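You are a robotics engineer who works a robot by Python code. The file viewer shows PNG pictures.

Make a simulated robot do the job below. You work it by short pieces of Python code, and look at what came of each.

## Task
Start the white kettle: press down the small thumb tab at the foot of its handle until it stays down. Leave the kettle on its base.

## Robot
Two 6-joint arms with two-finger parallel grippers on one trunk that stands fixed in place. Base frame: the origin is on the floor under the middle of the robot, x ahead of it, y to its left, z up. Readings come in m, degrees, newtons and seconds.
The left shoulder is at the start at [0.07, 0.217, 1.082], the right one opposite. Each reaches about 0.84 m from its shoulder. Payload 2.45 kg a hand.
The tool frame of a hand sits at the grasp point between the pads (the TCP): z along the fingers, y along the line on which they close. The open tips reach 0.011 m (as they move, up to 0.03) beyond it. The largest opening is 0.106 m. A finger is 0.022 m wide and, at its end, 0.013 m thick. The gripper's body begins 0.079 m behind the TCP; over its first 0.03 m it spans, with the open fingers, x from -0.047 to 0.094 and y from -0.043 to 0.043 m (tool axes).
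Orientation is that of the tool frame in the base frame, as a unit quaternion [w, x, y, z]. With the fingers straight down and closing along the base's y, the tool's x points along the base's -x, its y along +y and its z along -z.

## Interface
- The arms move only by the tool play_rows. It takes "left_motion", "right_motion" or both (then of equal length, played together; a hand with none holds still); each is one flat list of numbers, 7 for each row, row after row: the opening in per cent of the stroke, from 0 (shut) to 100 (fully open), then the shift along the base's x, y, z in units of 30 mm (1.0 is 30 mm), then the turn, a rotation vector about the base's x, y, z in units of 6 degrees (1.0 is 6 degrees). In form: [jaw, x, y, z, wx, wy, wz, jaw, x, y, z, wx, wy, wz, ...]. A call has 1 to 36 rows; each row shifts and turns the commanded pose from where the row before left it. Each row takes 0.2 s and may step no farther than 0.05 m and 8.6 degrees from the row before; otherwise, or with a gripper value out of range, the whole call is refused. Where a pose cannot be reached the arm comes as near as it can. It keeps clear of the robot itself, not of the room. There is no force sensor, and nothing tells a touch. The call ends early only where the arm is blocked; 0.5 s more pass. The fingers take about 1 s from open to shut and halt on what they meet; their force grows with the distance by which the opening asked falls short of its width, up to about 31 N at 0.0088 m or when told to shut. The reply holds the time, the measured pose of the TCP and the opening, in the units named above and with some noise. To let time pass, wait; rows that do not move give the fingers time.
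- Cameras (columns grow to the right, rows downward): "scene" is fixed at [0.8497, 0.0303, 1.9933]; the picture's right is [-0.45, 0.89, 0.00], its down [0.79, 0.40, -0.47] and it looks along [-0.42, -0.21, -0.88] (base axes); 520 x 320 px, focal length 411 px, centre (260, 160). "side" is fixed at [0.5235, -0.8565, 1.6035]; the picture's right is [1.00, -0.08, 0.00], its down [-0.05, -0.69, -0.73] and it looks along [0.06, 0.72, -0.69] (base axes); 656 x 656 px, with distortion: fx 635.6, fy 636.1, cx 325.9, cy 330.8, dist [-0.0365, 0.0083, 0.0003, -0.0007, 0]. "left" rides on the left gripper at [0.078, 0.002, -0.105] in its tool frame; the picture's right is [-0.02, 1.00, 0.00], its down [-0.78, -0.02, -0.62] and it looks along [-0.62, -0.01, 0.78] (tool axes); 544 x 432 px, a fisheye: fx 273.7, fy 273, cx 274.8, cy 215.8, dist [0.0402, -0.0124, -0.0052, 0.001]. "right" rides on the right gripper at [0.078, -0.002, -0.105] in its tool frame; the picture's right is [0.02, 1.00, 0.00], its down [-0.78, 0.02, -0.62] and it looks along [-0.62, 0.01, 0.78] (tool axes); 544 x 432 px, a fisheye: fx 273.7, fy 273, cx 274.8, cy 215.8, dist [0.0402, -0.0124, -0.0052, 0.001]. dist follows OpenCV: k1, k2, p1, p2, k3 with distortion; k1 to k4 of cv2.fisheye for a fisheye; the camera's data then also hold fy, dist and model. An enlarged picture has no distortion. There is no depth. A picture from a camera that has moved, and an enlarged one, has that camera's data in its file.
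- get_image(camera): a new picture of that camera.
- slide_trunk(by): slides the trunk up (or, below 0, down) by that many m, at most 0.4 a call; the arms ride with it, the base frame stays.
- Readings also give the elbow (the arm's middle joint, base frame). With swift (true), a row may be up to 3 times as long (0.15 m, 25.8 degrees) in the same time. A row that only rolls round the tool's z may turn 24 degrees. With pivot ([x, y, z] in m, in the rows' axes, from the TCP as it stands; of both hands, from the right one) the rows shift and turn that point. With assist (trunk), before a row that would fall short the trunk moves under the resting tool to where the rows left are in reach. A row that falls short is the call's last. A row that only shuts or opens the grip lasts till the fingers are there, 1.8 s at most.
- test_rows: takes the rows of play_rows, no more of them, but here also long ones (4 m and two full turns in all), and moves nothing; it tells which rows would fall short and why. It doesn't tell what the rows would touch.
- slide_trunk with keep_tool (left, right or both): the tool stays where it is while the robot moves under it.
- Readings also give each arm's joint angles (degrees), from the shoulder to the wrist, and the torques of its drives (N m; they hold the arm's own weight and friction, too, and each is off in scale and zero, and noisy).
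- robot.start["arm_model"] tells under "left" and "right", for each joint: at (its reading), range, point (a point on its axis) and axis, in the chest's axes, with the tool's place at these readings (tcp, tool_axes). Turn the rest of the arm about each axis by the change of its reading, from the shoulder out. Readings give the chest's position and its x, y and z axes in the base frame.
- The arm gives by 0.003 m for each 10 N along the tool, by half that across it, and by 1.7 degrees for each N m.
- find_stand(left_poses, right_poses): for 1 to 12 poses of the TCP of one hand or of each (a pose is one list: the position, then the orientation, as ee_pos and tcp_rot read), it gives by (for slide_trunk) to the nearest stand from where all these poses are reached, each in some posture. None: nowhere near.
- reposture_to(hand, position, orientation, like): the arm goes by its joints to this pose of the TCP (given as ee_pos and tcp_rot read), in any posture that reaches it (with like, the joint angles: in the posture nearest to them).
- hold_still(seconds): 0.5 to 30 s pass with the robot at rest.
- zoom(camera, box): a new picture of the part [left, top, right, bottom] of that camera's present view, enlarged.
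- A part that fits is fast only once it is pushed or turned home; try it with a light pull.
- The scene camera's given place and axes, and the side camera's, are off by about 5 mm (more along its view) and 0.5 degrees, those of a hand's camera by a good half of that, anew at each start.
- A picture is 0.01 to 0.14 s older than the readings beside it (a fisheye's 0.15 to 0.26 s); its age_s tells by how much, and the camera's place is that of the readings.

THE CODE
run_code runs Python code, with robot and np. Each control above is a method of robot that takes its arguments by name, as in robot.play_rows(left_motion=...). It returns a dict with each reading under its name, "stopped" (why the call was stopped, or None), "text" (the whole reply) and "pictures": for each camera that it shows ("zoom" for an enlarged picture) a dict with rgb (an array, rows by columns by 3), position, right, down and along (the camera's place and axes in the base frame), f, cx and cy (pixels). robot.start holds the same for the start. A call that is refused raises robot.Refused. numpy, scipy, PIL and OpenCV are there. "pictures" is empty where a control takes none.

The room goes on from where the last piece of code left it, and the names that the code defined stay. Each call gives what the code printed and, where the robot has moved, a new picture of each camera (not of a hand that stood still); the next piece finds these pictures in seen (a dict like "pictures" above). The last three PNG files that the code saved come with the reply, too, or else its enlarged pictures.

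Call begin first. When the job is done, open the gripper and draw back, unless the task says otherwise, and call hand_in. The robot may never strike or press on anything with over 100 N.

Request:
begin()

```text
The code runs in /workdir/runs/start0.
time: 0.0
left_ee_pos: [0.4015, 0.3381, 1.0721]
left_tcp_rot: [-0.001, 0.001, 1.0, 0.0]
left_opening: 0.1059
left_joint angles: [4.2, 146.6, 0.0, 109.2, 145.8, -78.2, 10.7]
left_joint torques: [7.63, 6.24, 0.56, -6.05, -0.05, -0.13, -0.03]
left_elbow: [0.079, 0.3817, 1.3299]
right_ee_pos: [0.3467, -0.4832, 1.2147]
right_tcp_rot: [-0.001, 0.0, 1.0, 0.0]
right_opening: 0.1062
right_joint angles: [11.5, 137.3, 0.0, 78.2, 135.0, -110.0, -8.4]
right_joint torques: [5.0, 15.0, -0.06, -6.44, -0.02, 0.03, 0.1]
right_elbow: [0.0561, -0.4168, 1.3009]
trunk travel left (down, up): [-0.555, 0.385]
chest position: [0.0013, -0.0006, 1.0822]
chest axes: [[1.0, -0.0002, -0.0018], [0.0002, 1.0, 0.0004], [0.0018, -0.0004, 1.0]]
at 0 s; pictures: scene, right, left, side
```

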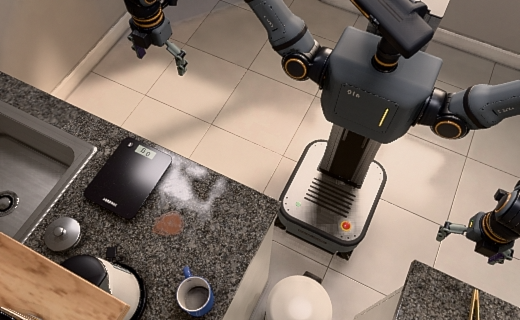

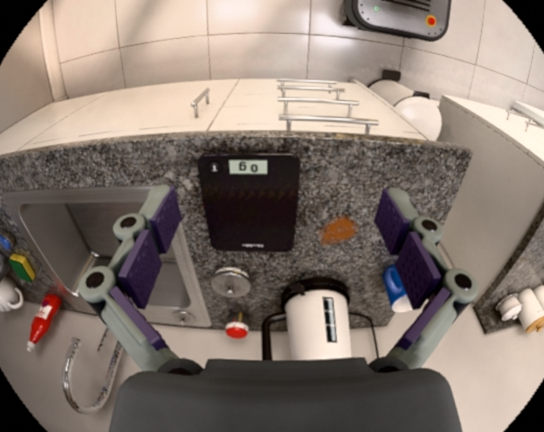

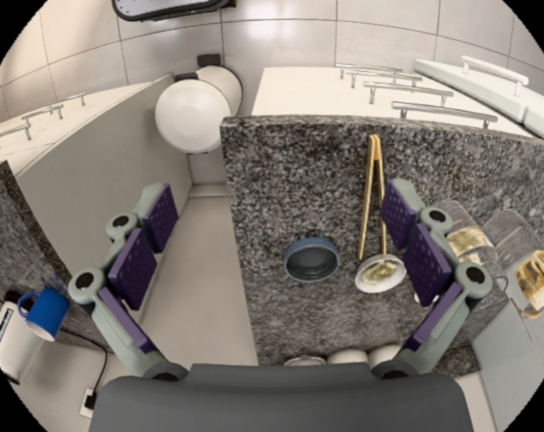

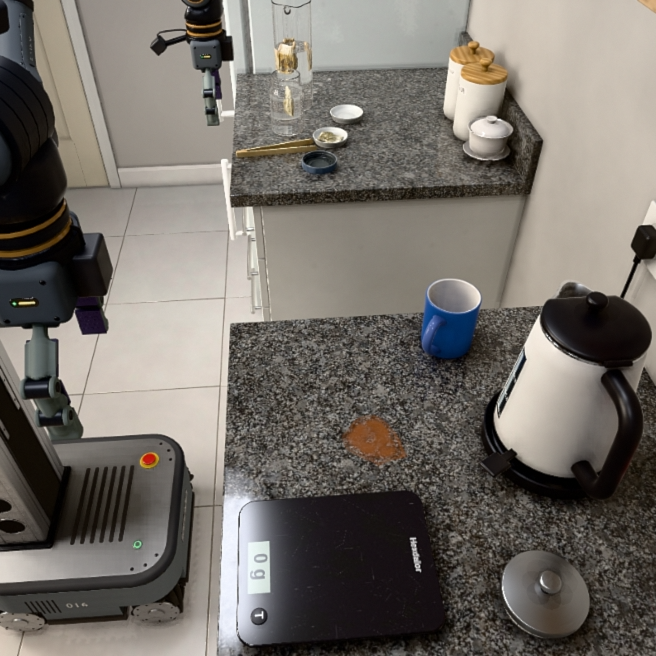

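```python
from PIL import Image
z=robot.zoom(camera="side", box=[450,270,656,520])
Image.fromarray(z['pictures']['zoom']['rgb']).save('a.png')
z2=robot.zoom(camera="scene", box=[30,210,190,320])
Image.fromarray(z2['pictures']['zoom']['rgb']).save('b.png')
z3=robot.zoom(camera="right", box=[240,250,400,380])
Image.fromarray(z3['pictures']['zoom']['rgb']).save('c.png')
print(z['text'],z2['text'],z3['text'])
for k,v in robot.start['pictures'].items():
    print(k,{a:b for a,b in v.items() if a!='rgb'})
print(robot.start['arm_model'])
```

```text
2.59 times; it has an f, cx and cy of its own 2.91 times; it has an f, cx and cy of its own 2.84 times; it has an f, cx and cy of its own
scene {'position': array([0.8497, 0.0303, 1.9933]), 'right': array([-0.4498,  0.8931,  0.    ]), 'down': array([ 0.7874,  0.3966, -0.4719]), 'along': array([-0.4214, -0.2123, -0.8817]), 'f': 410.6, 'cx': 260.0, 'cy': 160.0, 'age_s': 0.045}
right {'position': array([ 0.2713, -0.4844,  1.3215]), 'right': array([-2.040e-02,  9.998e-01, -1.000e-04]), 'down': array([0.7838, 0.0161, 0.6208]), 'along': array([ 0.6207,  0.0125, -0.7839]), 'f': 273.7, 'cx': 274.8, 'cy': 215.8, 'fy': 273.0, 'dist': array([ 0.0402, -0.0124, -0.0052,  0.001 ]), 'model': 'fisheye', 'age_s': 0.233}
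left {'position': array([0.3246, 0.3375, 1.1786]), 'right': array([ 2.030e-02,  9.998e-01, -4.000e-04]), 'down': array([ 0.7837, -0.0157,  0.621 ]), 'along': array([ 0.6208, -0.0129, -0.7839]), 'f': 273.7, 'cx': 274.8, 'cy': 215.8, 'fy': 273.0, 'dist': array([ 0.0402, -0.0124, -0.0052,  0.001 ]), 'model': 'fisheye', 'age_s': 0.179}
side {'position': array([ 0.5235, -0.8565,  1.6035]), 'right': array([ 0.9969, -0.0791,  0.    ]), 'down': array([-0.0544, -0.6853, -0.7262]), 'along': array([ 0.0574,  0.724 , -0.6874]), 'f': 635.6, 'cx': 325.9, 'cy': 330.8, 'fy': 636.1, 'dist': array([-0.0365,  0.0083,  0.0003, -0.0007,  0.    ]), 'model': 'radial', 'age_s': 0.041}
{'left': {'at': [4.23, 146.56, 0.0, 109.17, 145.84, -78.21, 10.68], 'range': [[-66.0, 170.0], [-23.0, 147.0], [0.0, 0.0], [2.0, 144.0], [-164.0, 164.0], [-115.0, 55.0], [-172.0, 172.0]], 'point': [[0.0681, 0.1481, 0.0005], [0.0681, 0.2171, 0.0005], [0.0625, 0.2664, 0.0747], [0.0788, 0.3812, 0.2503], [0.1861, 0.378, 0.2534], [0.3971, 0.3383, 0.2091], [0.3972, 0.3382, 0.1541]], 'axis': [[0.0, -1.0, 0.0004], [0.9971, 0.0, 0.0755], [0.0, 0.0, 0.0], [0.0416, 0.8342, -0.5499], [-0.9625, 0.1811, 0.2019], [-0.1849, -0.9828, 0.0], [-0.0025, 0.0004, 1.0]], 'slides': [False, False, False, False, False, False, False], 'tcp': [0.3976, 0.3382, -0.0078], 'tool_axes': [[-1.0, -0.0004, -0.0025], [-0.0004, 1.0, -0.0004], [0.0025, -0.0004, -1.0]]}, 'right': {'at': [11.49, 137.28, 0.0, 78.23, 135.0, -109.95, -8.43], 'range': [[-66.0, 170.0], [-23.0, 147.0], [0.0, 0.0], [2.0, 144.0], [-164.0, 164.0], [-115.0, 55.0], [-172.0, 172.0]], 'point': [[0.0681, -0.1472, 0.0006], [0.0681, -0.2162, 0.0007], [0.0549, -0.2768, 0.0649], [0.0531, -0.418, 0.2209], [0.1388, -0.4519, 0.276], [0.3424, -0.4822, 0.3513], [0.3426, -0.4822, 0.2963]], 'axis':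 [[0.0, -1.0, 0.0004], [-0.9796, -0.0001, -0.2009], [0.0, 0.0, 0.0], [-0.1363, 0.735, 0.6642], [0.9289, -0.1382, 0.3436], [-0.1471, -0.9891, -0.0003], [0.0025, -0.0001, -1.0]], 'slides': [False, False, False, False, False, False, False], 'tcp': [0.343, -0.4822, 0.1343], 'tool_axes': [[-1.0, 0.0005, -0.0025], [0.0005, 1.0, -0.0001], [0.0025, -0.0001, -1.0]]}}
at 0 s; pictures: a.png, b.png, c.png
```

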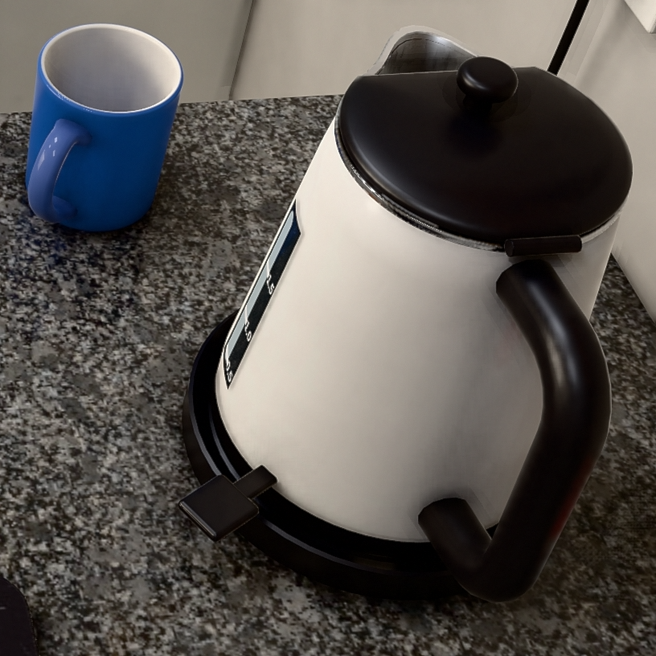

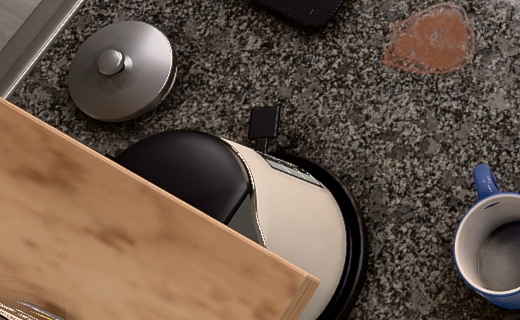

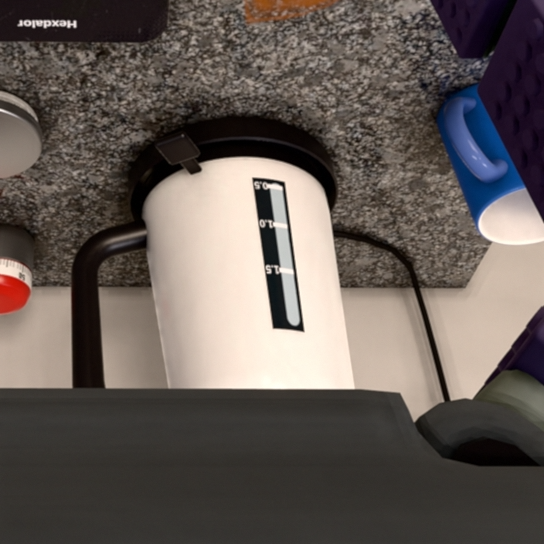

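```python
zs=robot.zoom(camera="side", box=[455,420,555,520])['pictures']['zoom']
Image.fromarray(zs['rgb']).save('a.png')
zc=robot.zoom(camera="scene", box=[75,225,150,275])['pictures']['zoom']
Image.fromarray(zc['rgb']).save('b.png')
zr=robot.zoom(camera="right", box=[260,255,340,320])['pictures']['zoom']
Image.fromarray(zr['rgb']).save('c.png')
for v in (zs,zc,zr): print(v['rgb'].shape,{a:b for a,b in v.items() if a!='rgb'})
```

```text
(656, 656, 3) {'position': array([ 0.5235, -0.8565,  1.6035]), 'right': array([ 0.9969, -0.0791,  0.    ]), 'down': array([-0.0544, -0.6853, -0.7262]), 'along': array([ 0.0574,  0.724 , -0.6874]), 'f': 4103.2, 'cx': -835.5, 'cy': -575.5, 'age_s': 0.041}
(320, 520, 3) {'position': array([0.8497, 0.0303, 1.9933]), 'right': array([-0.4498,  0.8931,  0.    ]), 'down': array([ 0.7874,  0.3966, -0.4719]), 'along': array([-0.4214, -0.2123, -0.8817]), 'f': 2627.9, 'cx': 1204.0, 'cy': -416.0, 'age_s': 0.045}
(544, 544, 3) {'position': array([ 0.2713, -0.4844,  1.3215]), 'right': array([-2.040e-02,  9.998e-01, -1.000e-04]), 'down': array([0.7838, 0.0161, 0.6208]), 'along': array([ 0.6207,  0.0125, -0.7839]), 'f': 1754.2, 'cx': 98.7, 'cy': -211.4, 'age_s': 0.233}
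at 0 s; pictures: a.png, b.png, c.png
```

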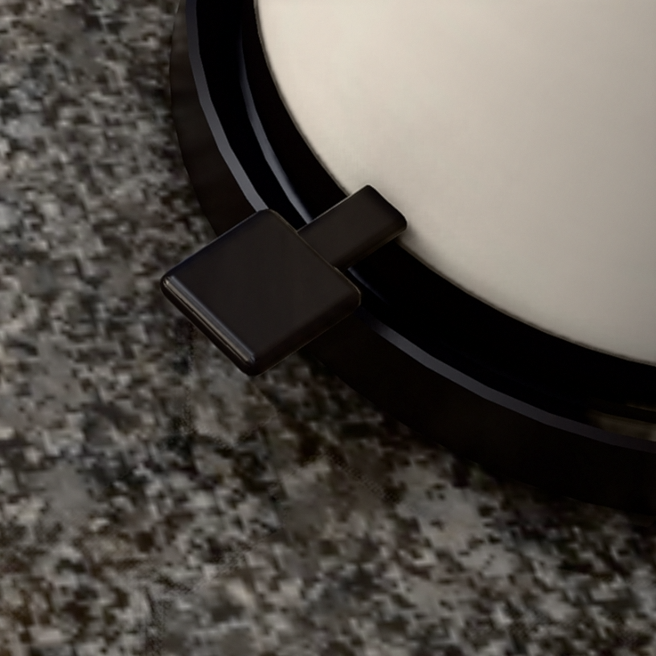

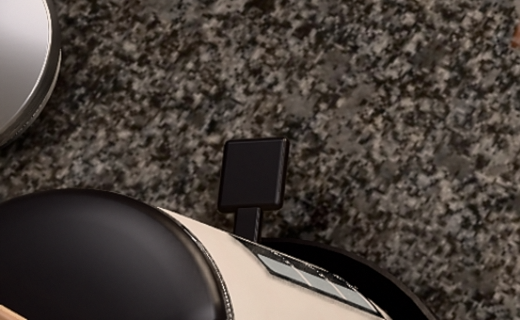

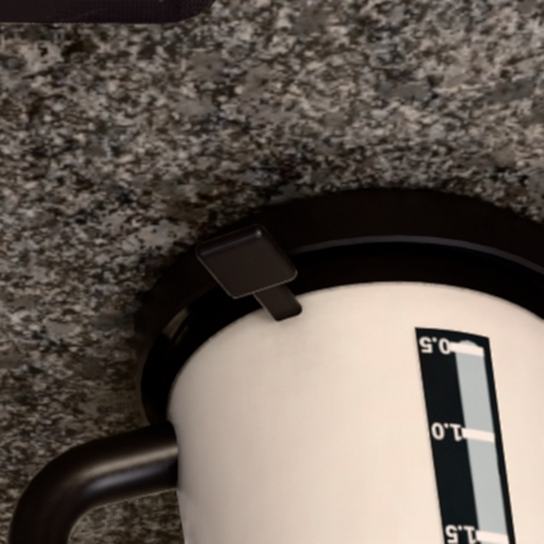

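```python
import cv2
def ray(p,u,v):
    f=p['f']; fy=p.get('fy',f)
    K=np.array([[f,0,p['cx']],[0,fy,p['cy']],[0,0,1]])
    m=p.get('model')
    pt=np.array([[[u,v]]],float)
    if m=='fisheye': x,y=cv2.fisheye.undistortPoints(pt,K,np.array(p['dist']))[0,0]
    elif m=='radial': x,y=cv2.undistortPoints(pt,K,np.array(p['dist']))[0,0]
    else: x,y=(u-p['cx'])/f,(v-p['cy'])/fy
    d=x*np.array(p['right'])+y*np.array(p['down'])+np.array(p['along'])
    return np.array(p['position']),d/np.linalg.norm(d)
def tri(*obs):
    A=np.zeros((3,3));b=np.zeros(3);R=[ray(*o) for o in obs]
    for o,d in R:
        M=np.eye(3)-np.outer(d,d);A+=M;b+=M@o
    X=np.linalg.solve(A,b)
    return X,[round(float(np.linalg.norm(np.cross(X-o,d))),4) for o,d in R]
def onz(p,u,v,z):
    o,d=ray(p,u,v);return o+d*(z-o[2])/d[2]
np.set_printoptions(precision=4,suppress=True)
print('outer +y',tri((zs,163,279),(zc,286,140),(zr,261,229)))
print('outer -y',tri((zs,252,368),(zc,226,142),(zr,198,251)))
print('inner +y',tri((zs,268,209),(zc,280,207),(zr,297,274)))
print('inner -y',tri((zs,360,293),(zc,220,208),(zr,234,297)))
print('root',tri((zs,388,203),(zr,289,316)))
S=robot.start['pictures']
print('stain',tri((S['side'],374,439),(S['scene'],168,224),(S['right'],339,230)))
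print('lid knob',tri((S['side'],550,580),(S['scene'],60,232),(S['right'],230,284)))
za=z['pictures']['zoom'];zb=z2['pictures']['zoom'];zcc=z3['pictures']['zoom']
print('gauge 1.5',tri((za,268,283),(zcc,278,270)))
print('shelf', tri((zb,318,279),(S['side'],640,2)))
```

```text
outer +y (array([ 0.7446, -0.4265,  0.9612]), [0.0004, 0.0063, 0.006])
outer -y (array([ 0.7561, -0.4469,  0.9616]), [0.0004, 0.0066, 0.0062])
inner +y (array([ 0.7681, -0.4125,  0.9615]), [0.0003, 0.006, 0.0061])
inner -y (array([ 0.7795, -0.433 ,  0.9627]), [0.0003, 0.0058, 0.0059])
root (array([ 0.7944, -0.4077,  0.9552]), [0.0006, 0.0006])
stain (array([ 0.6254, -0.3553,  0.9249]), [0.0021, 0.007, 0.0072])
lid knob (array([ 0.7785, -0.5803,  0.9525]), [0.0083, 0.0113, 0.0126])
gauge 1.5 (array([ 0.7919, -0.3577,  1.0358]), [0.0016, 0.0016])
shelf (array([ 0.8735, -0.1813,  1.4059]), [0.0265, 0.0265])
at 0 s; pictures: none, as the robot has not moved
```

```python
from scipy.spatial.transform import Rotation as Rot
print('outer +y',tri((zs,163,279),(zr,261,229)))
print('outer -y',tri((zs,252,368),(zr,198,251)))
print('inner +y',tri((zs,268,209),(zr,297,274)))
print('inner -y',tri((zs,360,293),(zr,234,297)))
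print('stain',tri((S['side'],374,439),(S['right'],339,230)))
print('scale T',tri((S['side'],259,616),(S['right'],214,167)))
for uv in [(238,502),(418,490),(446,630),(236,645)]: print('scale',onz(S['side'],*uv,0.94))
print('mug',tri((S['side'],454,296),(S['scene'],195,295)))
print('kettle knob',onz(S['side'],596,299,1.17))
R0=Rot.from_quat([0,1,0,0])
def ori(tilt,yaw,roll=0):
    return Rot.from_euler('z',yaw,degrees=True)*Rot.from_euler('y',-tilt,degrees=True)*R0*Rot.from_euler('z',roll,degrees=True)
def q(R):
    x,y,z_,w=R.as_quat();return [w,x,y,z_]
print(ori(30,0).as_matrix())
for yaw in (-17,0,15,30):
  for tilt in (15,20,25,30,35,40,45):
    R=ori(tilt,yaw); tip=np.array([0.757,-0.433,0.945]); p=tip-0.02*R.as_matrix()[:,2]
    r=robot.find_stand(right_poses=[list(p)+q(R)])
    print(yaw,tilt,r['text'][:150].replace('\n',' | '))
```

```text
outer +y (array([ 0.7471, -0.4211,  0.9547]), [0.0005, 0.0005])
outer -y (array([ 0.7586, -0.4417,  0.955 ]), [0.0008, 0.0008])
inner +y (array([ 0.7713, -0.4069,  0.9547]), [0.0005, 0.0005])
inner -y (array([ 0.7828, -0.4278,  0.9559]), [0.0006, 0.0006])
stain (array([ 0.628 , -0.3471,  0.9149]), [0.001, 0.001])
scale T (array([ 0.4765, -0.5783,  0.9375]), [0.001, 0.001])
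scale [ 0.4518 -0.4434  0.94  ]
scale [ 0.6675 -0.4442  0.94  ]
scale [ 0.6661 -0.6098  0.94  ]
scale [ 0.4528 -0.6074  0.94  ]
mug (array([ 0.7624, -0.1799,  1.0154]), [0.0013, 0.0013])
kettle knob [ 0.8479 -0.3738  1.17  ]
[[-0.866  0.     0.5  ]
 [ 0.     1.     0.   ]
 [-0.5    0.    -0.866]]
-17 15 by: None
-17 20 by: None
-17 25 by: None
-17 30 by: None
-17 35 by: 0.0
-17 40 by: 0.0
-17 45 by: 0.0
0 15 by: None
0 20 by: None
0 25 by: None
0 30 by: None
0 35 by: None
0 40 by: 0.0
0 45 by: 0.0
15 15 by: None
15 20 by: None
15 25 by: None
15 30 by: None
15 35 by: None
15 40 by: None
15 45 by: 0.0
30 15 by: None
30 20 by: None
30 25 by: None
30 30 by: None
30 35 by: None
30 40 by: None
30 45 by: None
at 0 s; pictures: scene, side
```

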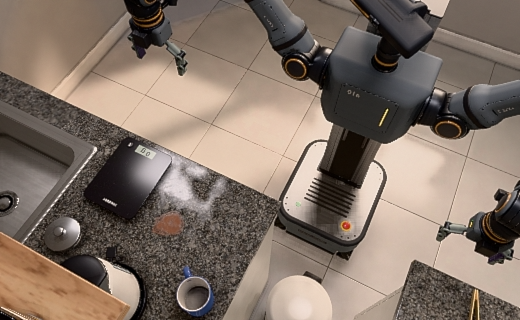

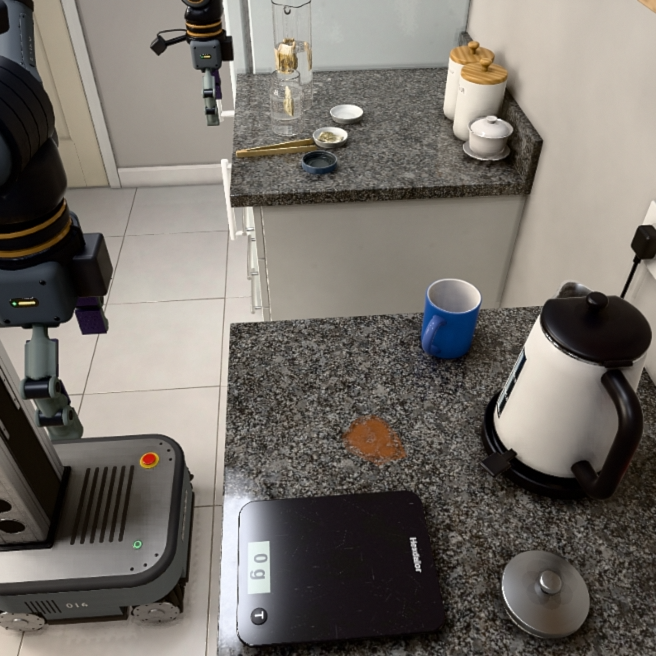

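```python
cur={'p':np.array(robot.start['right_ee_pos']),'R':Rot.from_quat(np.roll(robot.start['right_tcp_rot'],-1))}
def rows_to(p,R,jaw,step=0.025,ang=5,p0=None,R0_=None):
    p0=cur['p'] if p0 is None else p0; Ra=cur['R'] if R0_ is None else R0_
    dp=np.array(p)-p0; w=(R*Ra.inv()).as_rotvec(degrees=True)
    n=int(max(1,np.ceil(np.linalg.norm(dp)/step),np.ceil(np.linalg.norm(w)/ang)))
    return [float(x) for x in ([jaw]+list(dp/n/0.03)+list(w/n/6))*n]
def go(p,R,jaw=0,**k):
    r=robot.play_rows(right_motion=rows_to(p,R,jaw,**k))
    cur['p']=np.array(p,float);cur['R']=R
    print('stopped',r['stopped'],'pos',r['right_ee_pos'],'rot',r['right_tcp_rot'],'open',r['right_opening'])
    print('j',r['right_joint angles'],'tq',r['right_joint torques'],'chest',r.get('chest position'))
    return r
Rp=ori(40,-8)
P1=np.array([0.68,-0.415,1.05])
rows=rows_to(P1,Rp,0)
rows2=rows_to([0.748,-0.426,0.955],Rp,0,p0=P1,R0_=Rp)
print(len(rows)/7,robot.test_rows(right_motion=rows+rows2)['text'])
```

```text
16.0 right hand would fall short: row 13, 14, 15, 16, 18, 19, 20, 21 (row 13: joint 2 at its end (1 is at the shoulder); short by 0.018 m and 2.0 degrees; another posture of the arm reaches the last pose; with assist the robot looks for a place from which the rows are in reach)
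at 0 s; pictures: scene, side
```

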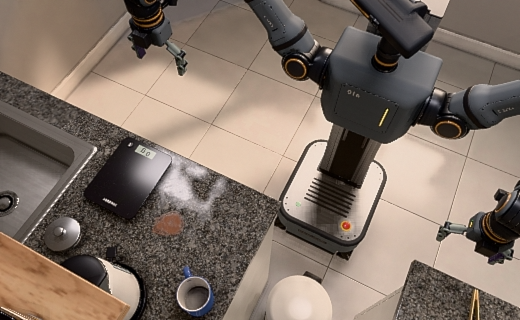

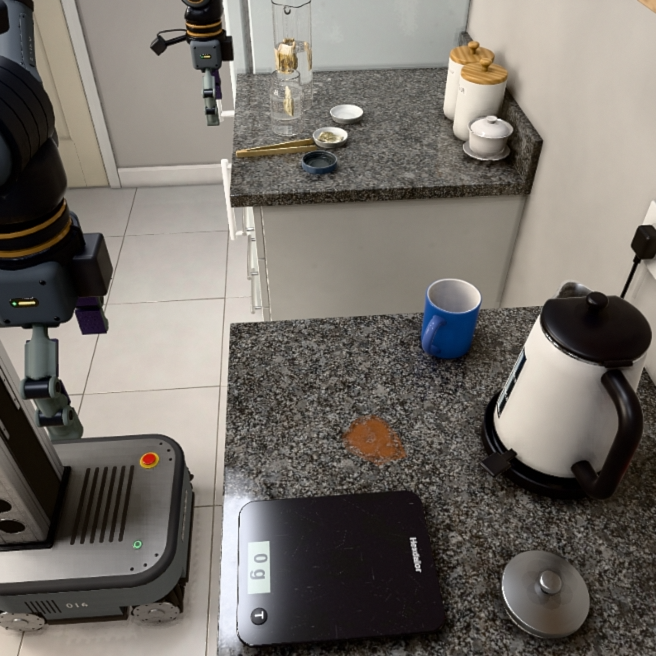

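```python
from scipy.optimize import least_squares
am=robot.start['arm_model']['right']
chest=np.array(robot.start['chest position'])
def fk(j,dz=0):
    R=np.eye(3);t=np.zeros(3);pts=[]
    for i in range(7):
        a=np.array(am['axis'][i]);p=np.array(am['point'][i])
        pts.append(R@p+t+chest+[0,0,dz])
        if np.linalg.norm(a)<.5: continue
        Ri=Rot.from_rotvec(a*np.radians(j[i]-am['at'][i])).as_matrix()
        t=t+R@(p-Ri@p);R=R@Ri
    return R@np.array(am['tcp'])+t+chest+[0,0,dz],R@np.array(am['tool_axes']).T,pts
lo=np.array([r[0] for r in am['range']]);hi=np.array([r[1] for r in am['range']])
idx=[0,1,3,4,5,6]
def ik(p,R,dz=0,n=30,wide=0):
    sols=[];rng=np.random.default_rng(0)
    def full(x):
        j=np.zeros(7);j[idx]=x;return j
    def res(x):
        a,b,_=fk(full(x),dz)
        return np.r_[a-p,0.2*(Rot.from_matrix(b)*R.inv()).as_rotvec()]
    for k in range(n):
        x0=rng.uniform(lo[idx],hi[idx])
        s=least_squares(res,x0,bounds=(lo[idx]-wide,hi[idx]+wide),max_nfev=60)
        if np.linalg.norm(s.fun)<1e-3 and not any(np.abs(full(s.x)-t).max()<3 for t in sols): sols.append(full(s.x))
    return sols
for dz in (0,0.1,0.2):
  for p in (P1,np.array([0.748,-0.426,0.955])):
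    for s in ik(p,Rp,dz,n=16): print(dz,p,s.round(0),'elbow',fk(s,dz)[2][3].round(3))
```

```text
0 [ 0.68  -0.415  1.05 ] [  62.   27.    0.   77.   20. -100.   -1.] elbow [ 0.319 -0.35   0.986]
0 [ 0.748 -0.426  0.955] [ 63.  22.   0.  57.  16. -81.  -5.] elbow [ 0.327 -0.33   0.983]
0.1 [ 0.68  -0.415  1.05 ] [ 47.  29.   0.  82.  23. -90.   2.] elbow [ 0.281 -0.36   1.028]
0.1 [ 0.748 -0.426  0.955] [ 53.  22.   0.  56.  18. -70.  -5.] elbow [ 0.306 -0.329  1.039]
0.2 [ 0.68  -0.415  1.05 ] [ 36.  28.   0.  81.  24. -78.   3.] elbow [ 0.247 -0.358  1.088]
0.2 [ 0.748 -0.426  0.955] [ 48.  20.   0.  45.  18. -56.  -8.] elbow [ 0.298 -0.32   1.12 ]
at 0 s; pictures: none, as the robot has not moved
```

```python
j0=np.array(am['at'])
for P in ([0.58,-0.42,1.13],[0.62,-0.42,1.12]):
  s=ik(np.array(P),Rp,0.1,n=12)
  print(P,[x.round(0) for x in s])
  for sol in s:
    if sol[1]<90:
      for t in np.linspace(0,1,9):
        a,b,pts=fk(j0+(sol-j0)*t,0.1); print(round(t,2),'tcp',a.round(3),'z',b[:,2].round(2),'elbow',pts[3].round(3),'wrist',pts[5].round(3))
```

```text
[0.58, -0.42, 1.13] [array([  43.,   47.,    0.,  104.,   43., -103.,   15.]), array([  -9.,  133.,    0.,  104.,  -70.,   35., -149.]), array([ -9., 133.,   0., 104., 110., -35.,  31.])]
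0.0 tcp [ 0.344 -0.483  1.317] z [ 0. -0. -1.] elbow [ 0.054 -0.419  1.403] wrist [ 0.344 -0.483  1.534]
0.12 tcp [ 0.347 -0.521  1.271] z [ 0.02 -0.01 -1.  ] elbow [ 0.051 -0.457  1.36 ] wrist [ 0.342 -0.52   1.487]
0.25 tcp [ 0.36  -0.546  1.223] z [ 0.06 -0.02 -1.  ] elbow [ 0.056 -0.487  1.31 ] wrist [ 0.348 -0.541  1.44 ]
0.38 tcp [ 0.384 -0.555  1.179] z [ 0.11 -0.04 -0.99] elbow [ 0.069 -0.506  1.258] wrist [ 0.36  -0.547  1.395]
0.5 tcp [ 0.417 -0.551  1.143] z [ 0.19 -0.06 -0.98] elbow [ 0.09  -0.514  1.207] wrist [ 0.377 -0.539  1.355]
0.62 tcp [ 0.457 -0.533  1.117] z [ 0.28 -0.07 -0.96] elbow [ 0.119 -0.511  1.158] wrist [ 0.396 -0.517  1.325]
0.75 tcp [ 0.501 -0.504  1.106] z [ 0.39 -0.09 -0.92] elbow [ 0.153 -0.496  1.115] wrist [ 0.416 -0.485  1.304]
0.88 tcp [ 0.543 -0.465  1.11 ] z [ 0.51 -0.09 -0.85] elbow [ 0.19 -0.47  1.08] wrist [ 0.431 -0.446  1.295]
1.0 tcp [ 0.58 -0.42  1.13] z [ 0.64 -0.09 -0.77] elbow [ 0.229 -0.435  1.055] wrist [ 0.442 -0.401  1.296]
[0.62, -0.42, 1.12] [array([  48.,   38.,    0.,   95.,   33., -102.,    8.]), array([ -20.,  142.,    0.,   95.,  -55.,   28., -157.])]
0.0 tcp [ 0.344 -0.483  1.317] z [ 0. -0. -1.] elbow [ 0.054 -0.419  1.403] wrist [ 0.344 -0.483  1.534]
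0.12 tcp [ 0.347 -0.53   1.27 ] z [ 0.04 -0.   -1.  ] elbow [ 0.051 -0.461  1.355] wrist [ 0.338 -0.529  1.487]
0.25 tcp [ 0.363 -0.561  1.221] z [ 0.09 -0.01 -1.  ] elbow [ 0.057 -0.492  1.3  ] wrist [ 0.343 -0.558  1.437]
0.38 tcp [ 0.391 -0.575  1.173] z [ 0.15 -0.03 -0.99] elbow [ 0.074 -0.51   1.242] wrist [ 0.357 -0.569  1.387]
0.5 tcp [ 0.43  -0.572  1.133] z [ 0.23 -0.04 -0.97] elbow [ 0.101 -0.514  1.187] wrist [ 0.38  -0.563  1.344]
0.62 tcp [ 0.477 -0.553  1.105] z [ 0.32 -0.06 -0.95] elbow [ 0.137 -0.504  1.137] wrist [ 0.408 -0.54   1.31 ]
0.75 tcp [ 0.528 -0.52   1.092] z [ 0.42 -0.07 -0.9 ] elbow [ 0.178 -0.481  1.095] wrist [ 0.437 -0.504  1.288]
0.88 tcp [ 0.578 -0.474  1.097] z [ 0.53 -0.08 -0.84] elbow [ 0.221 -0.446  1.065] wrist [ 0.463 -0.456  1.28 ]
1.0 tcp [ 0.62 -0.42  1.12] z [ 0.64 -0.09 -0.77] elbow [ 0.263 -0.399  1.047] wrist [ 0.482 -0.401  1.286]
at 0 s; pictures: none, as the robot has not moved
```

```python
r=robot.slide_trunk(by=0.1);print(r['text'])
r=robot.play_rows(right_motion=[0,0,0,0,0,0,0]);print(r['right_opening'])
r=robot.reposture_to(hand='right',position=[0.60,-0.42,1.125],orientation=[float(x) for x in q(Rp)],like=[46,42,0,100,38,-102,11]);print(r['text'])
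cur['p']=np.array([0.60,-0.42,1.125]);cur['R']=Rp
```

```text
time: 1.6
left_ee_pos: [0.4008, 0.3376, 1.1726]
left_tcp_rot: [-0.001, 0.001, 1.0, 0.0]
left_opening: 0.1059
left_joint angles: [4.2, 146.7, 0.0, 109.1, 145.9, -78.3, 10.6]
left_joint torques: [7.23, 6.13, 0.35, -5.94, 0.0, -0.11, 0.04]
left_elbow: [0.0802, 0.3785, 1.4329]
right_ee_pos: [0.3465, -0.4836, 1.3135]
right_tcp_rot: [-0.001, 0.001, 1.0, 0.0]
right_opening: 0.1062
right_joint angles: [11.4, 137.3, 0.0, 78.0, 135.0, -110.1, -8.5]
right_joint torques: [4.66, 15.15, -0.16, -6.67, 0.06, 0.04, 0.06]
right_elbow: [0.0568, -0.4177, 1.4008]
trunk travel left (down, up): [-0.655, 0.285]
chest position: [0.0018, -0.0009, 1.1819]
chest axes: [[1.0, 0.0, -0.0014], [0.0, 1.0, 0.0004], [0.0014, -0.0004, 1.0]]
0.0002
time: 6.0
left_ee_pos: [0.4011, 0.3378, 1.1725]
left_tcp_rot: [-0.001, 0.001, 1.0, 0.0]
left_opening: 0.1059
left_joint angles: [4.5, 146.7, 0.0, 109.1, 146.0, -78.5, 10.6]
left_joint torques: [7.16, 6.44, 0.22, -6.36, 0.01, -0.09, -0.03]
left_elbow: [0.0793, 0.3792, 1.432]
right_ee_pos: [0.5994, -0.4193, 1.1252]
right_tcp_rot: [0.342, 0.066, 0.937, -0.026]
right_opening: 0.0002
right_joint angles: [-13.4, 137.4, 0.0, 100.1, 115.9, -31.6, 28.3]
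right_joint torques: [9.92, 11.95, -0.11, -8.29, -0.13, 0.67, 0.06]
right_elbow: [0.1487, -0.4174, 1.3876]
trunk travel left (down, up): [-0.655, 0.285]
chest position: [0.0038, 0.0009, 1.1794]
chest axes: [[1.0, 0.0, -0.0022], [0.0, 1.0, 0.0003], [0.0022, -0.0003, 1.0]]
at 6 s; pictures: scene, right, left, side
```

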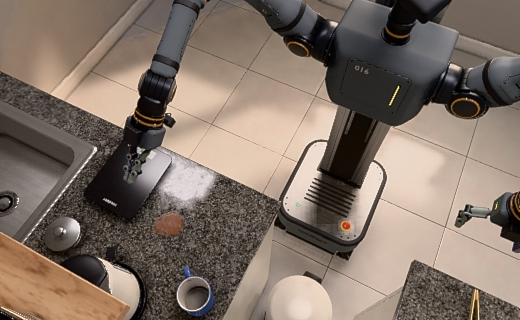

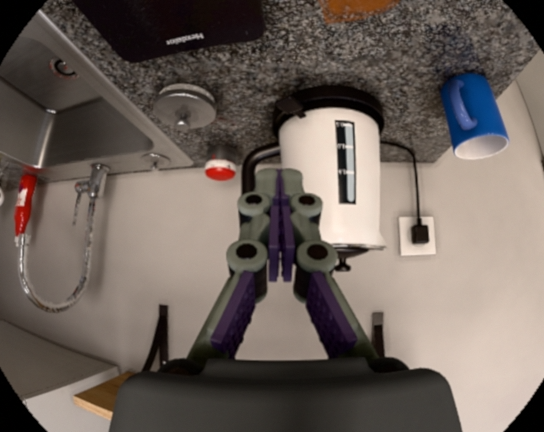

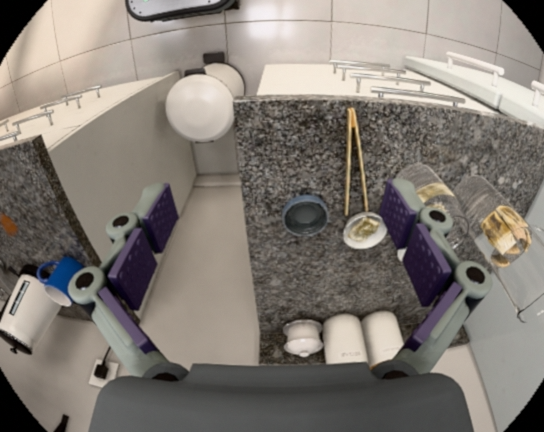

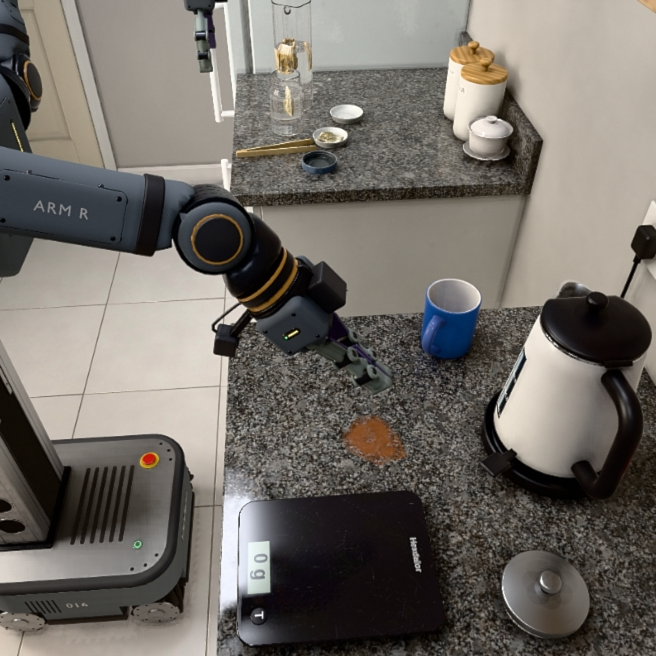

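```python
v1=seen['right']
rows=rows_to(P1,Rp,0)
rows2=rows_to([0.748,-0.426,0.955],Rp,0,p0=P1,R0_=Rp)
print(len(rows)/7,robot.test_rows(right_motion=rows+rows2)['text'])
j1=np.array(r['right_joint angles'])
print(fk(j1,0.1)[:2])
for P in ([0.60,-0.42,1.125],[0.66,-0.42,1.08]):
  s=ik(np.array(P),Rp,0.1,n=14)
  print(P,[x.round(0) for x in s])
  for sol in s:
    if sol[1]<90:
      for t in np.linspace(0,1,9):
        a,b,pts=fk(j1+(sol-j1)*t,0.1); print(round(t,2),'tcp',a.round(3),'z',b[:,2].round(2),'elbow',pts[3].round(3),'wrist',pts[5].round(3))
```

```text
5.0 right hand would fall short: row 4, 5, 6, 7, 8, 9, 10 (row 4: joint 2 at its end (1 is at the shoulder); short by 0.012 m and 0.0 degrees; another posture of the arm reaches the last pose; with assist the robot looks for a place from which the rows are in reach)
(array([ 0.5968, -0.4199,  1.1301]), array([[-0.7555,  0.1394,  0.6401],
       [ 0.1033,  0.9902, -0.0937],
       [-0.6469, -0.0047, -0.7625]]))
[0.6, -0.42, 1.125] [array([  45.,   42.,    0.,   99.,   38., -103.,   11.]), array([ -15.,  138.,    0.,   99.,  -63.,   31., -153.])]
0.0 tcp [ 0.597 -0.42   1.13 ] z [ 0.64 -0.09 -0.76] elbow [ 0.149 -0.418  1.389] wrist [ 0.458 -0.4    1.296]
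0.12 tcp [ 0.575 -0.461  1.138] z [ 0.64 -0.11 -0.76] elbow [ 0.117 -0.459  1.352] wrist [ 0.436 -0.437  1.303]
0.25 tcp [ 0.559 -0.492  1.136] z [ 0.64 -0.12 -0.76] elbow [ 0.096 -0.49   1.303] wrist [ 0.419 -0.465  1.3  ]
0.38 tcp [ 0.549 -0.512  1.128] z [ 0.65 -0.13 -0.75] elbow [ 0.089 -0.508  1.247] wrist [ 0.409 -0.483  1.291]
0.5 tcp [ 0.549 -0.519  1.117] z [ 0.65 -0.14 -0.75] elbow [ 0.098 -0.514  1.19 ] wrist [ 0.408 -0.489  1.279]
0.62 tcp [ 0.556 -0.513  1.108] z [ 0.65 -0.14 -0.75] elbow [ 0.121 -0.508  1.137] wrist [ 0.416 -0.483  1.27 ]
0.75 tcp [ 0.57  -0.494  1.104] z [ 0.65 -0.13 -0.75] elbow [ 0.157 -0.488  1.094] wrist [ 0.429 -0.466  1.267]
0.88 tcp [ 0.586 -0.463  1.109] z [ 0.64 -0.11 -0.76] elbow [ 0.201 -0.458  1.064] wrist [ 0.446 -0.438  1.274]
1.0 tcp [ 0.6   -0.42   1.125] z [ 0.64 -0.09 -0.77] elbow [ 0.248 -0.416  1.049] wrist [ 0.462 -0.401  1.291]
[0.66, -0.42, 1.08] [array([ 48.,  32.,   0.,  86.,  27., -95.,   4.])]
0.0 tcp [ 0.597 -0.42   1.13 ] z [ 0.64 -0.09 -0.76] elbow [ 0.149 -0.418  1.389] wrist [ 0.458 -0.4    1.296]
0.12 tcp [ 0.582 -0.474  1.146] z [ 0.67 -0.12 -0.73] elbow [ 0.115 -0.463  1.347] wrist [ 0.436 -0.448  1.305]
0.25 tcp [ 0.569 -0.519  1.146] z [ 0.69 -0.15 -0.71] elbow [ 0.095 -0.494  1.291] wrist [ 0.419 -0.487  1.299]
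0.38 tcp [ 0.563 -0.55   1.133] z [ 0.7  -0.17 -0.69] elbow [ 0.092 -0.512  1.228] wrist [ 0.411 -0.513  1.283]
0.5 tcp [ 0.567 -0.564  1.112] z [ 0.7  -0.18 -0.69] elbow [ 0.106 -0.513  1.166] wrist [ 0.415 -0.524  1.261]
0.62 tcp [ 0.582 -0.557  1.09 ] z [ 0.69 -0.18 -0.7 ] elbow [ 0.136 -0.499  1.11 ] wrist [ 0.432 -0.519  1.241]
0.75 tcp [ 0.606 -0.531  1.073] z [ 0.68 -0.16 -0.72] elbow [ 0.179 -0.47   1.068] wrist [ 0.458 -0.496  1.228]
0.88 tcp [ 0.634 -0.484  1.069] z [ 0.66 -0.13 -0.74] elbow [ 0.228 -0.428  1.042] wrist [ 0.491 -0.456  1.229]
1.0 tcp [ 0.66 -0.42  1.08] z [ 0.64 -0.09 -0.77] elbow [ 0.277 -0.375  1.036] wrist [ 0.522 -0.401  1.246]
at 6 s; pictures: scene, side
```

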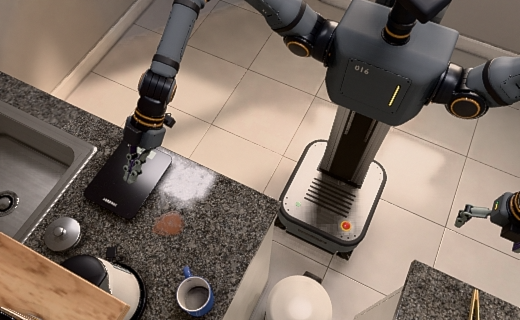

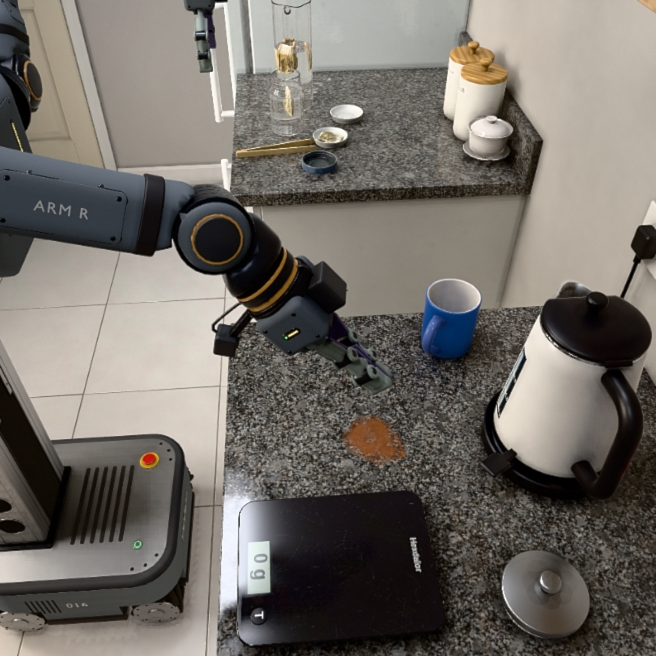

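```python
try:
    r=robot.reposture_to(hand='right',position=[0.675,-0.42,1.075],orientation=[float(x) for x in q(Rp)],like=[50,29,0,82,24,-93,2]);print(r['text'])
    cur['p']=np.array([0.675,-0.42,1.075]);cur['R']=Rp
except robot.Refused as e: print('refused',e)
```

```text
refused it found no way there; nothing moved
at 6 s; pictures: scene, side
```

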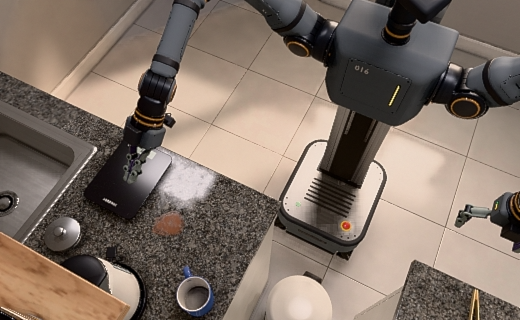

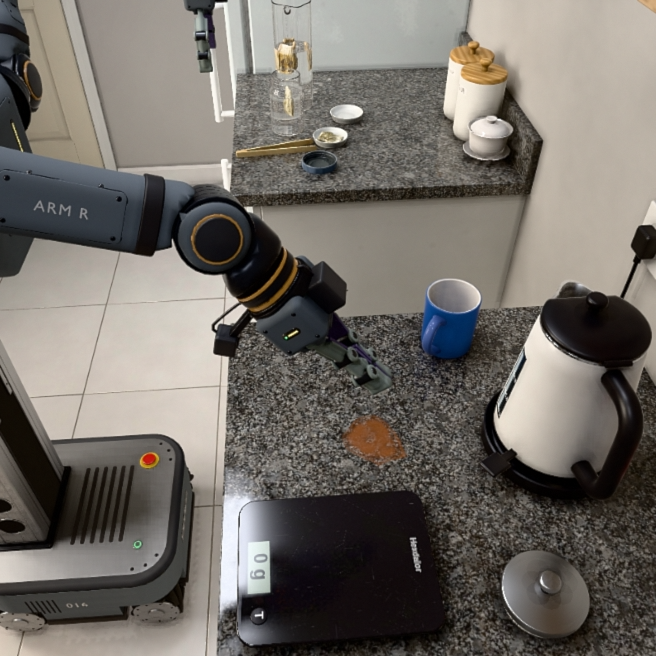

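```python
jt=np.array([28,62,0,102,56,-78,16.])
for t in np.linspace(0,1,7):
    a,b,pts=fk(j1+(jt-j1)*t,0.1); print(round(t,2),'tcp',a.round(3),'z',b[:,2].round(2),'elbow',pts[3].round(3),'wrist',pts[5].round(3))
jt=np.array([38,60,0,102,56,-78,16.])
for t in np.linspace(0,1,7):
    a,b,pts=fk(j1+(jt-j1)*t,0.1); print(round(t,2),'tcp',a.round(3),'z',b[:,2].round(2),'elbow',pts[3].round(3),'wrist',pts[5].round(3))
a,b,_=fk(jt,0.1)
try:
    r=robot.reposture_to(hand='right',position=[float(x) for x in a],orientation=[float(x) for x in q(Rot.from_matrix(b))],like=[float(x) for x in jt]);print(r['text'])
    cur['p']=a;cur['R']=Rot.from_matrix(b)
except robot.Refused as e: print('refused',e)
```

```text
0.0 tcp [ 0.597 -0.42   1.13 ] z [ 0.64 -0.09 -0.76] elbow [ 0.149 -0.418  1.389] wrist [ 0.458 -0.4    1.296]
0.17 tcp [ 0.577 -0.457  1.132] z [ 0.65 -0.09 -0.75] elbow [ 0.118 -0.461  1.349] wrist [ 0.436 -0.437  1.296]
0.33 tcp [ 0.564 -0.483  1.126] z [ 0.66 -0.09 -0.74] elbow [ 0.098 -0.492  1.296] wrist [ 0.42  -0.463  1.287]
0.5 tcp [ 0.559 -0.496  1.114] z [ 0.68 -0.08 -0.73] elbow [ 0.092 -0.51   1.237] wrist [ 0.412 -0.478  1.273]
0.67 tcp [ 0.564 -0.496  1.102] z [ 0.69 -0.08 -0.72] elbow [ 0.102 -0.514  1.176] wrist [ 0.413 -0.48   1.257]
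0.83 tcp [ 0.576 -0.483  1.093] z [ 0.71 -0.07 -0.7 ] elbow [ 0.126 -0.504  1.12 ] wrist [ 0.422 -0.469  1.245]
1.0 tcp [ 0.594 -0.458  1.092] z [ 0.73 -0.05 -0.69] elbow [ 0.161 -0.48   1.074] wrist [ 0.436 -0.446  1.241]
0.0 tcp [ 0.597 -0.42   1.13 ] z [ 0.64 -0.09 -0.76] elbow [ 0.149 -0.418  1.389] wrist [ 0.458 -0.4    1.296]
0.17 tcp [ 0.578 -0.457  1.146] z [ 0.67 -0.09 -0.74] elbow [ 0.113 -0.462  1.349] wrist [ 0.433 -0.438  1.305]
0.33 tcp [ 0.567 -0.482  1.151] z [ 0.7  -0.08 -0.71] elbow [ 0.092 -0.493  1.294] wrist [ 0.414 -0.465  1.304]
0.5 tcp [ 0.564 -0.494  1.152] z [ 0.74 -0.07 -0.67] elbow [ 0.089 -0.511  1.233] wrist [ 0.404 -0.479  1.298]
0.67 tcp [ 0.572 -0.491  1.153] z [ 0.77 -0.06 -0.63] elbow [ 0.105 -0.514  1.173] wrist [ 0.404 -0.479  1.291]
0.83 tcp [ 0.588 -0.475  1.161] z [ 0.8  -0.04 -0.59] elbow [ 0.138 -0.501  1.121] wrist [ 0.413 -0.466  1.289]
1.0 tcp [ 0.607 -0.446  1.178] z [ 0.83 -0.02 -0.55] elbow [ 0.184 -0.475  1.084] wrist [ 0.426 -0.442  1.297]
time: 7.5
left_ee_pos: [0.4011, 0.3377, 1.1725]
left_tcp_rot: [-0.001, 0.001, 1.0, 0.001]
left_opening: 0.1059
left_joint angles: [4.4, 146.7, 0.0, 109.0, 146.0, -78.5, 10.5]
left_joint torques: [7.82, 5.65, 0.35, -5.91, -0.04, -0.1, 0.02]
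left_elbow: [0.0793, 0.3792, 1.432]
right_ee_pos: [0.6077, -0.4453, 1.1773]
right_tcp_rot: [0.472, 0.044, 0.88, 0.013]
right_opening: 0.0002
right_joint angles: [-1.3, 119.4, 0.0, 102.2, 97.4, -28.5, 30.0]
right_joint torques: [9.06, 15.44, -0.09, -5.67, -0.26, 0.79, 0.15]
right_elbow: [0.1037, -0.4763, 1.328]
trunk travel left (down, up): [-0.655, 0.285]
chest position: [0.0037, 0.0008, 1.1794]
chest axes: [[1.0, 0.0, -0.0021], [0.0, 1.0, 0.0005], [0.0021, -0.0005, 1.0]]
at 8 s; pictures: scene, right, side
```

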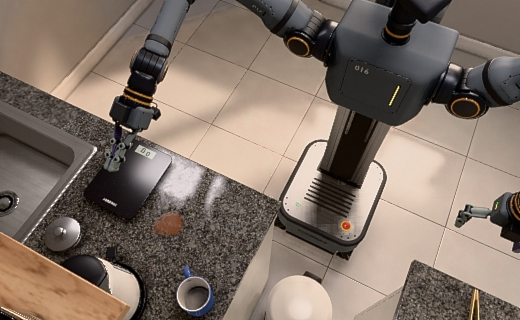

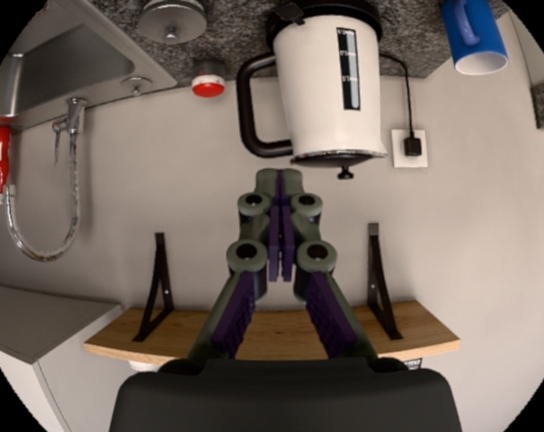

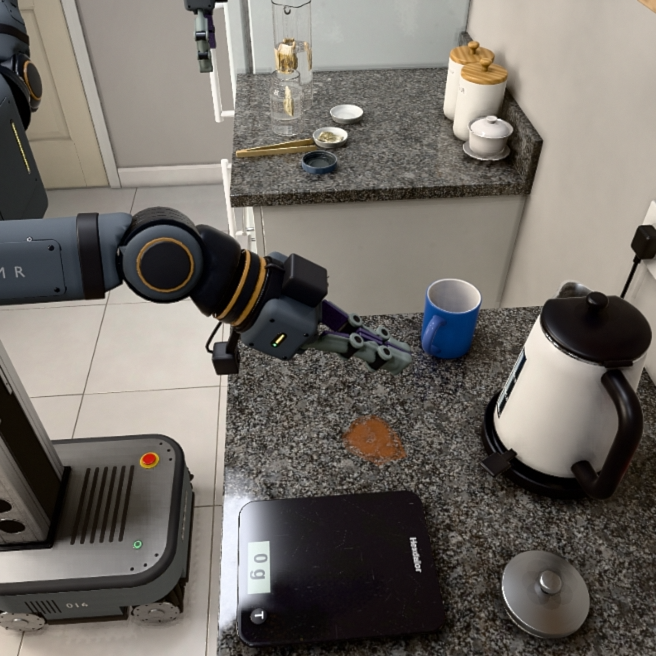

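```python
j2_=np.array(r['right_joint angles'])
def path_rows(poses,p0,Ra,jaw=0):
    out=[]
    for p,R in poses:
        out+=[jaw]+list((p-p0)/0.03)+list((R*Ra.inv()).as_rotvec(degrees=True)/6)
        p0,Ra=p,R
    return [float(x) for x in out]
a0,b0,_=fk(j2_,0.1); off=cur['p']-a0; print('off',off)
tests={}
for name,jt in (('flat',np.array([38,60,0,102,56,-78,16.])),('down',np.array([15,60,0,102,56,-58,25.])),('down2',np.array([5,65,0,102,70,-45,35.]))):
  for dy in (0,-0.003,-0.008):
    poses=[]
    for t in np.linspace(0,1,13)[1:]:
        a,b,_=fk(j2_+(jt-j2_)*t,0.1); poses.append((a+off+[0,dy*np.sin(np.pi*t),0],Rot.from_matrix(b)))
    rows=path_rows(poses,cur['p'],cur['R'])
    rows2=rows_to(P1,Rp,0,p0=poses[-1][0],R0_=poses[-1][1])
    tests[name,dy]=(poses,rows,rows2)
    print(name,dy,'minz',min(p[0][2] for p in poses).round(3),len(rows2)//7,robot.test_rows(right_motion=rows+rows2)['text'])
```

```text
off [ 0.0028 -0.0002 -0.005 ]
flat 0 minz 1.167 6 every row is in reach
flat -0.003 minz 1.167 6 every row is in reach
flat -0.008 minz 1.167 6 every row is in reach
down 0 minz 1.014 4 every row is in reach
down -0.003 minz 1.014 4 every row is in reach
down -0.008 minz 1.014 4 every row is in reach
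down2 0 minz 0.976 7 every row is in reach
down2 -0.003 minz 0.976 7 every row is in reach
down2 -0.008 minz 0.976 7 every row is in reach
at 8 s; pictures: scene, side
```

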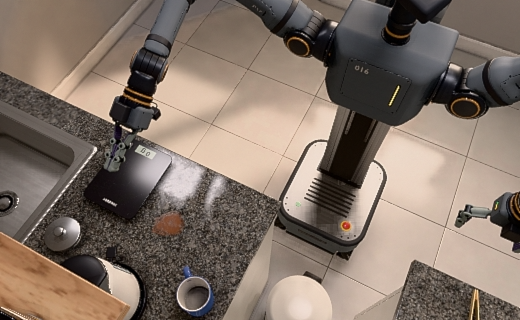

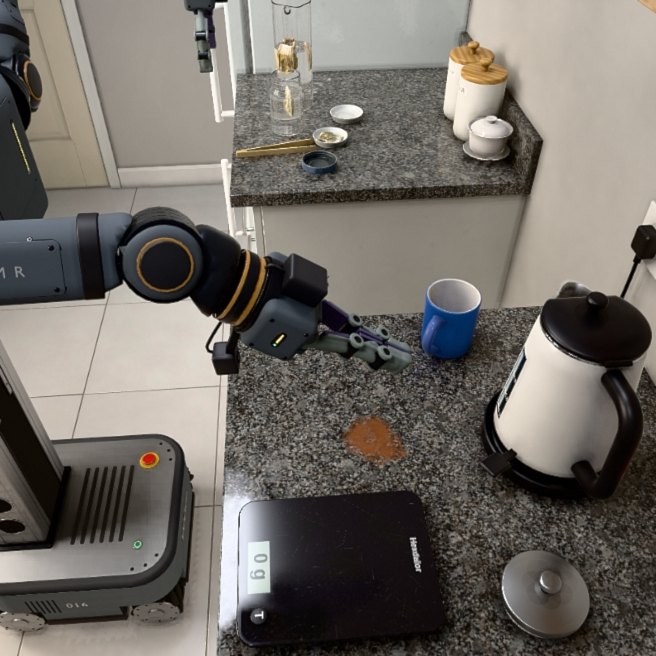

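```python
poses,rows,rows2=tests['flat',0]
r=robot.play_rows(right_motion=rows);print(r['text'])
if r['stopped'] is None: cur['p'],cur['R']=poses[-1]
```

```text
time: 10.5
left_ee_pos: [0.4012, 0.3376, 1.1725]
left_tcp_rot: [-0.001, 0.001, 1.0, 0.001]
left_opening: 0.1059
left_joint angles: [4.4, 146.5, 0.0, 109.3, 145.8, -78.3, 10.8]
left_joint torques: [7.85, 5.67, 0.23, -5.91, 0.0, -0.18, -0.01]
left_elbow: [0.0807, 0.3791, 1.4303]
right_ee_pos: [0.6096, -0.4448, 1.1719]
right_tcp_rot: [0.474, 0.045, 0.879, 0.011]
right_opening: 0.0002
right_joint angles: [37.0, 60.9, 0.0, 102.6, 56.4, -77.0, 16.8]
right_joint torques: [10.96, 12.12, -0.16, 4.0, -0.27, 0.84, 0.09]
right_elbow: [0.1796, -0.4769, 1.0848]
right joints allow a turn about the tool's z of: [150.0, -180.0]
trunk travel left (down, up): [-0.655, 0.285]
chest position: [0.0023, -0.0005, 1.1819]
chest axes: [[1.0, 0.0, -0.0023], [0.0, 1.0, 0.0004], [0.0023, -0.0004, 1.0]]
at 11 s; pictures: scene, right, side
```

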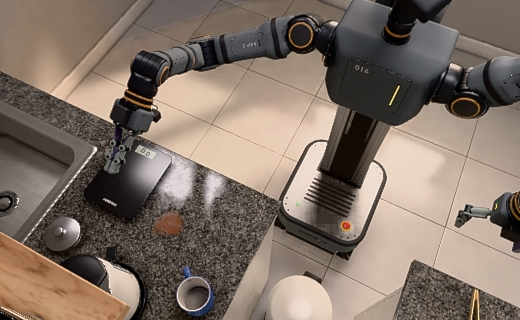

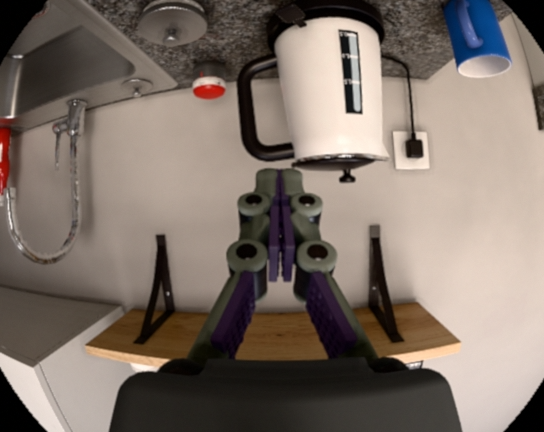

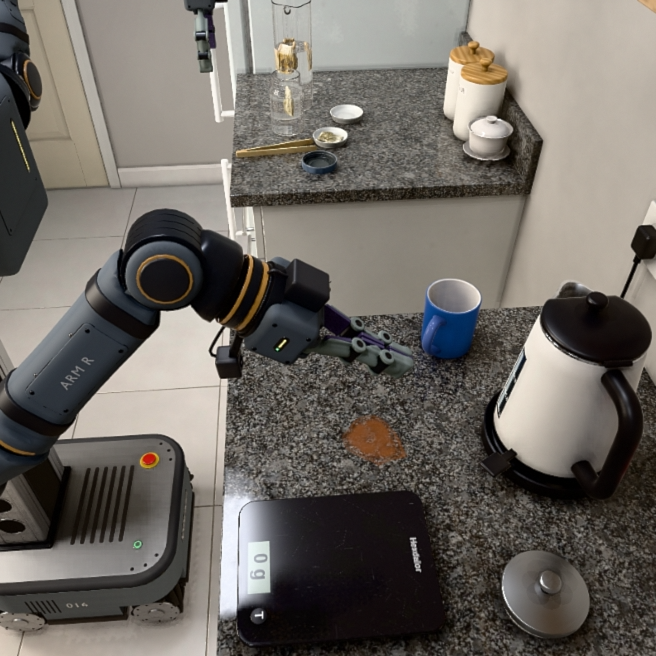

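```python
P2=np.array([0.715,-0.42,1.03])
rows=rows_to(P2,Rp,0,step=0.02,ang=4); rows2=rows_to([0.75,-0.426,0.955],Rp,0,p0=P2,R0_=Rp)
t=robot.test_rows(right_motion=rows+rows2)['text'];print(t)
if 'every row' in t:
    r=go(P2,Rp,step=0.02,ang=4)
    zs2=robot.zoom(camera="side", box=[410,380,550,520])['pictures']['zoom']
    Image.fromarray(zs2['rgb']).save('a.png')
    zr2=robot.zoom(camera="right", box=[210,70,350,210])['pictures']['zoom']
    Image.fromarray(zr2['rgb']).save('c.png')
```

```text
every row is in reach
stopped None pos [0.7162, -0.4216, 1.0311] rot [0.343, 0.065, 0.937, -0.026] open 0.0002
j [51.5, 25.7, 0.0, 71.7, 20.0, -84.2, -1.5] tq [16.36, 7.11, -0.08, 8.95, 0.04, 0.75, 0.07] chest [0.0034, 0.0002, 1.182]
at 14 s; pictures: scene, right, side, a.png, c.png
```

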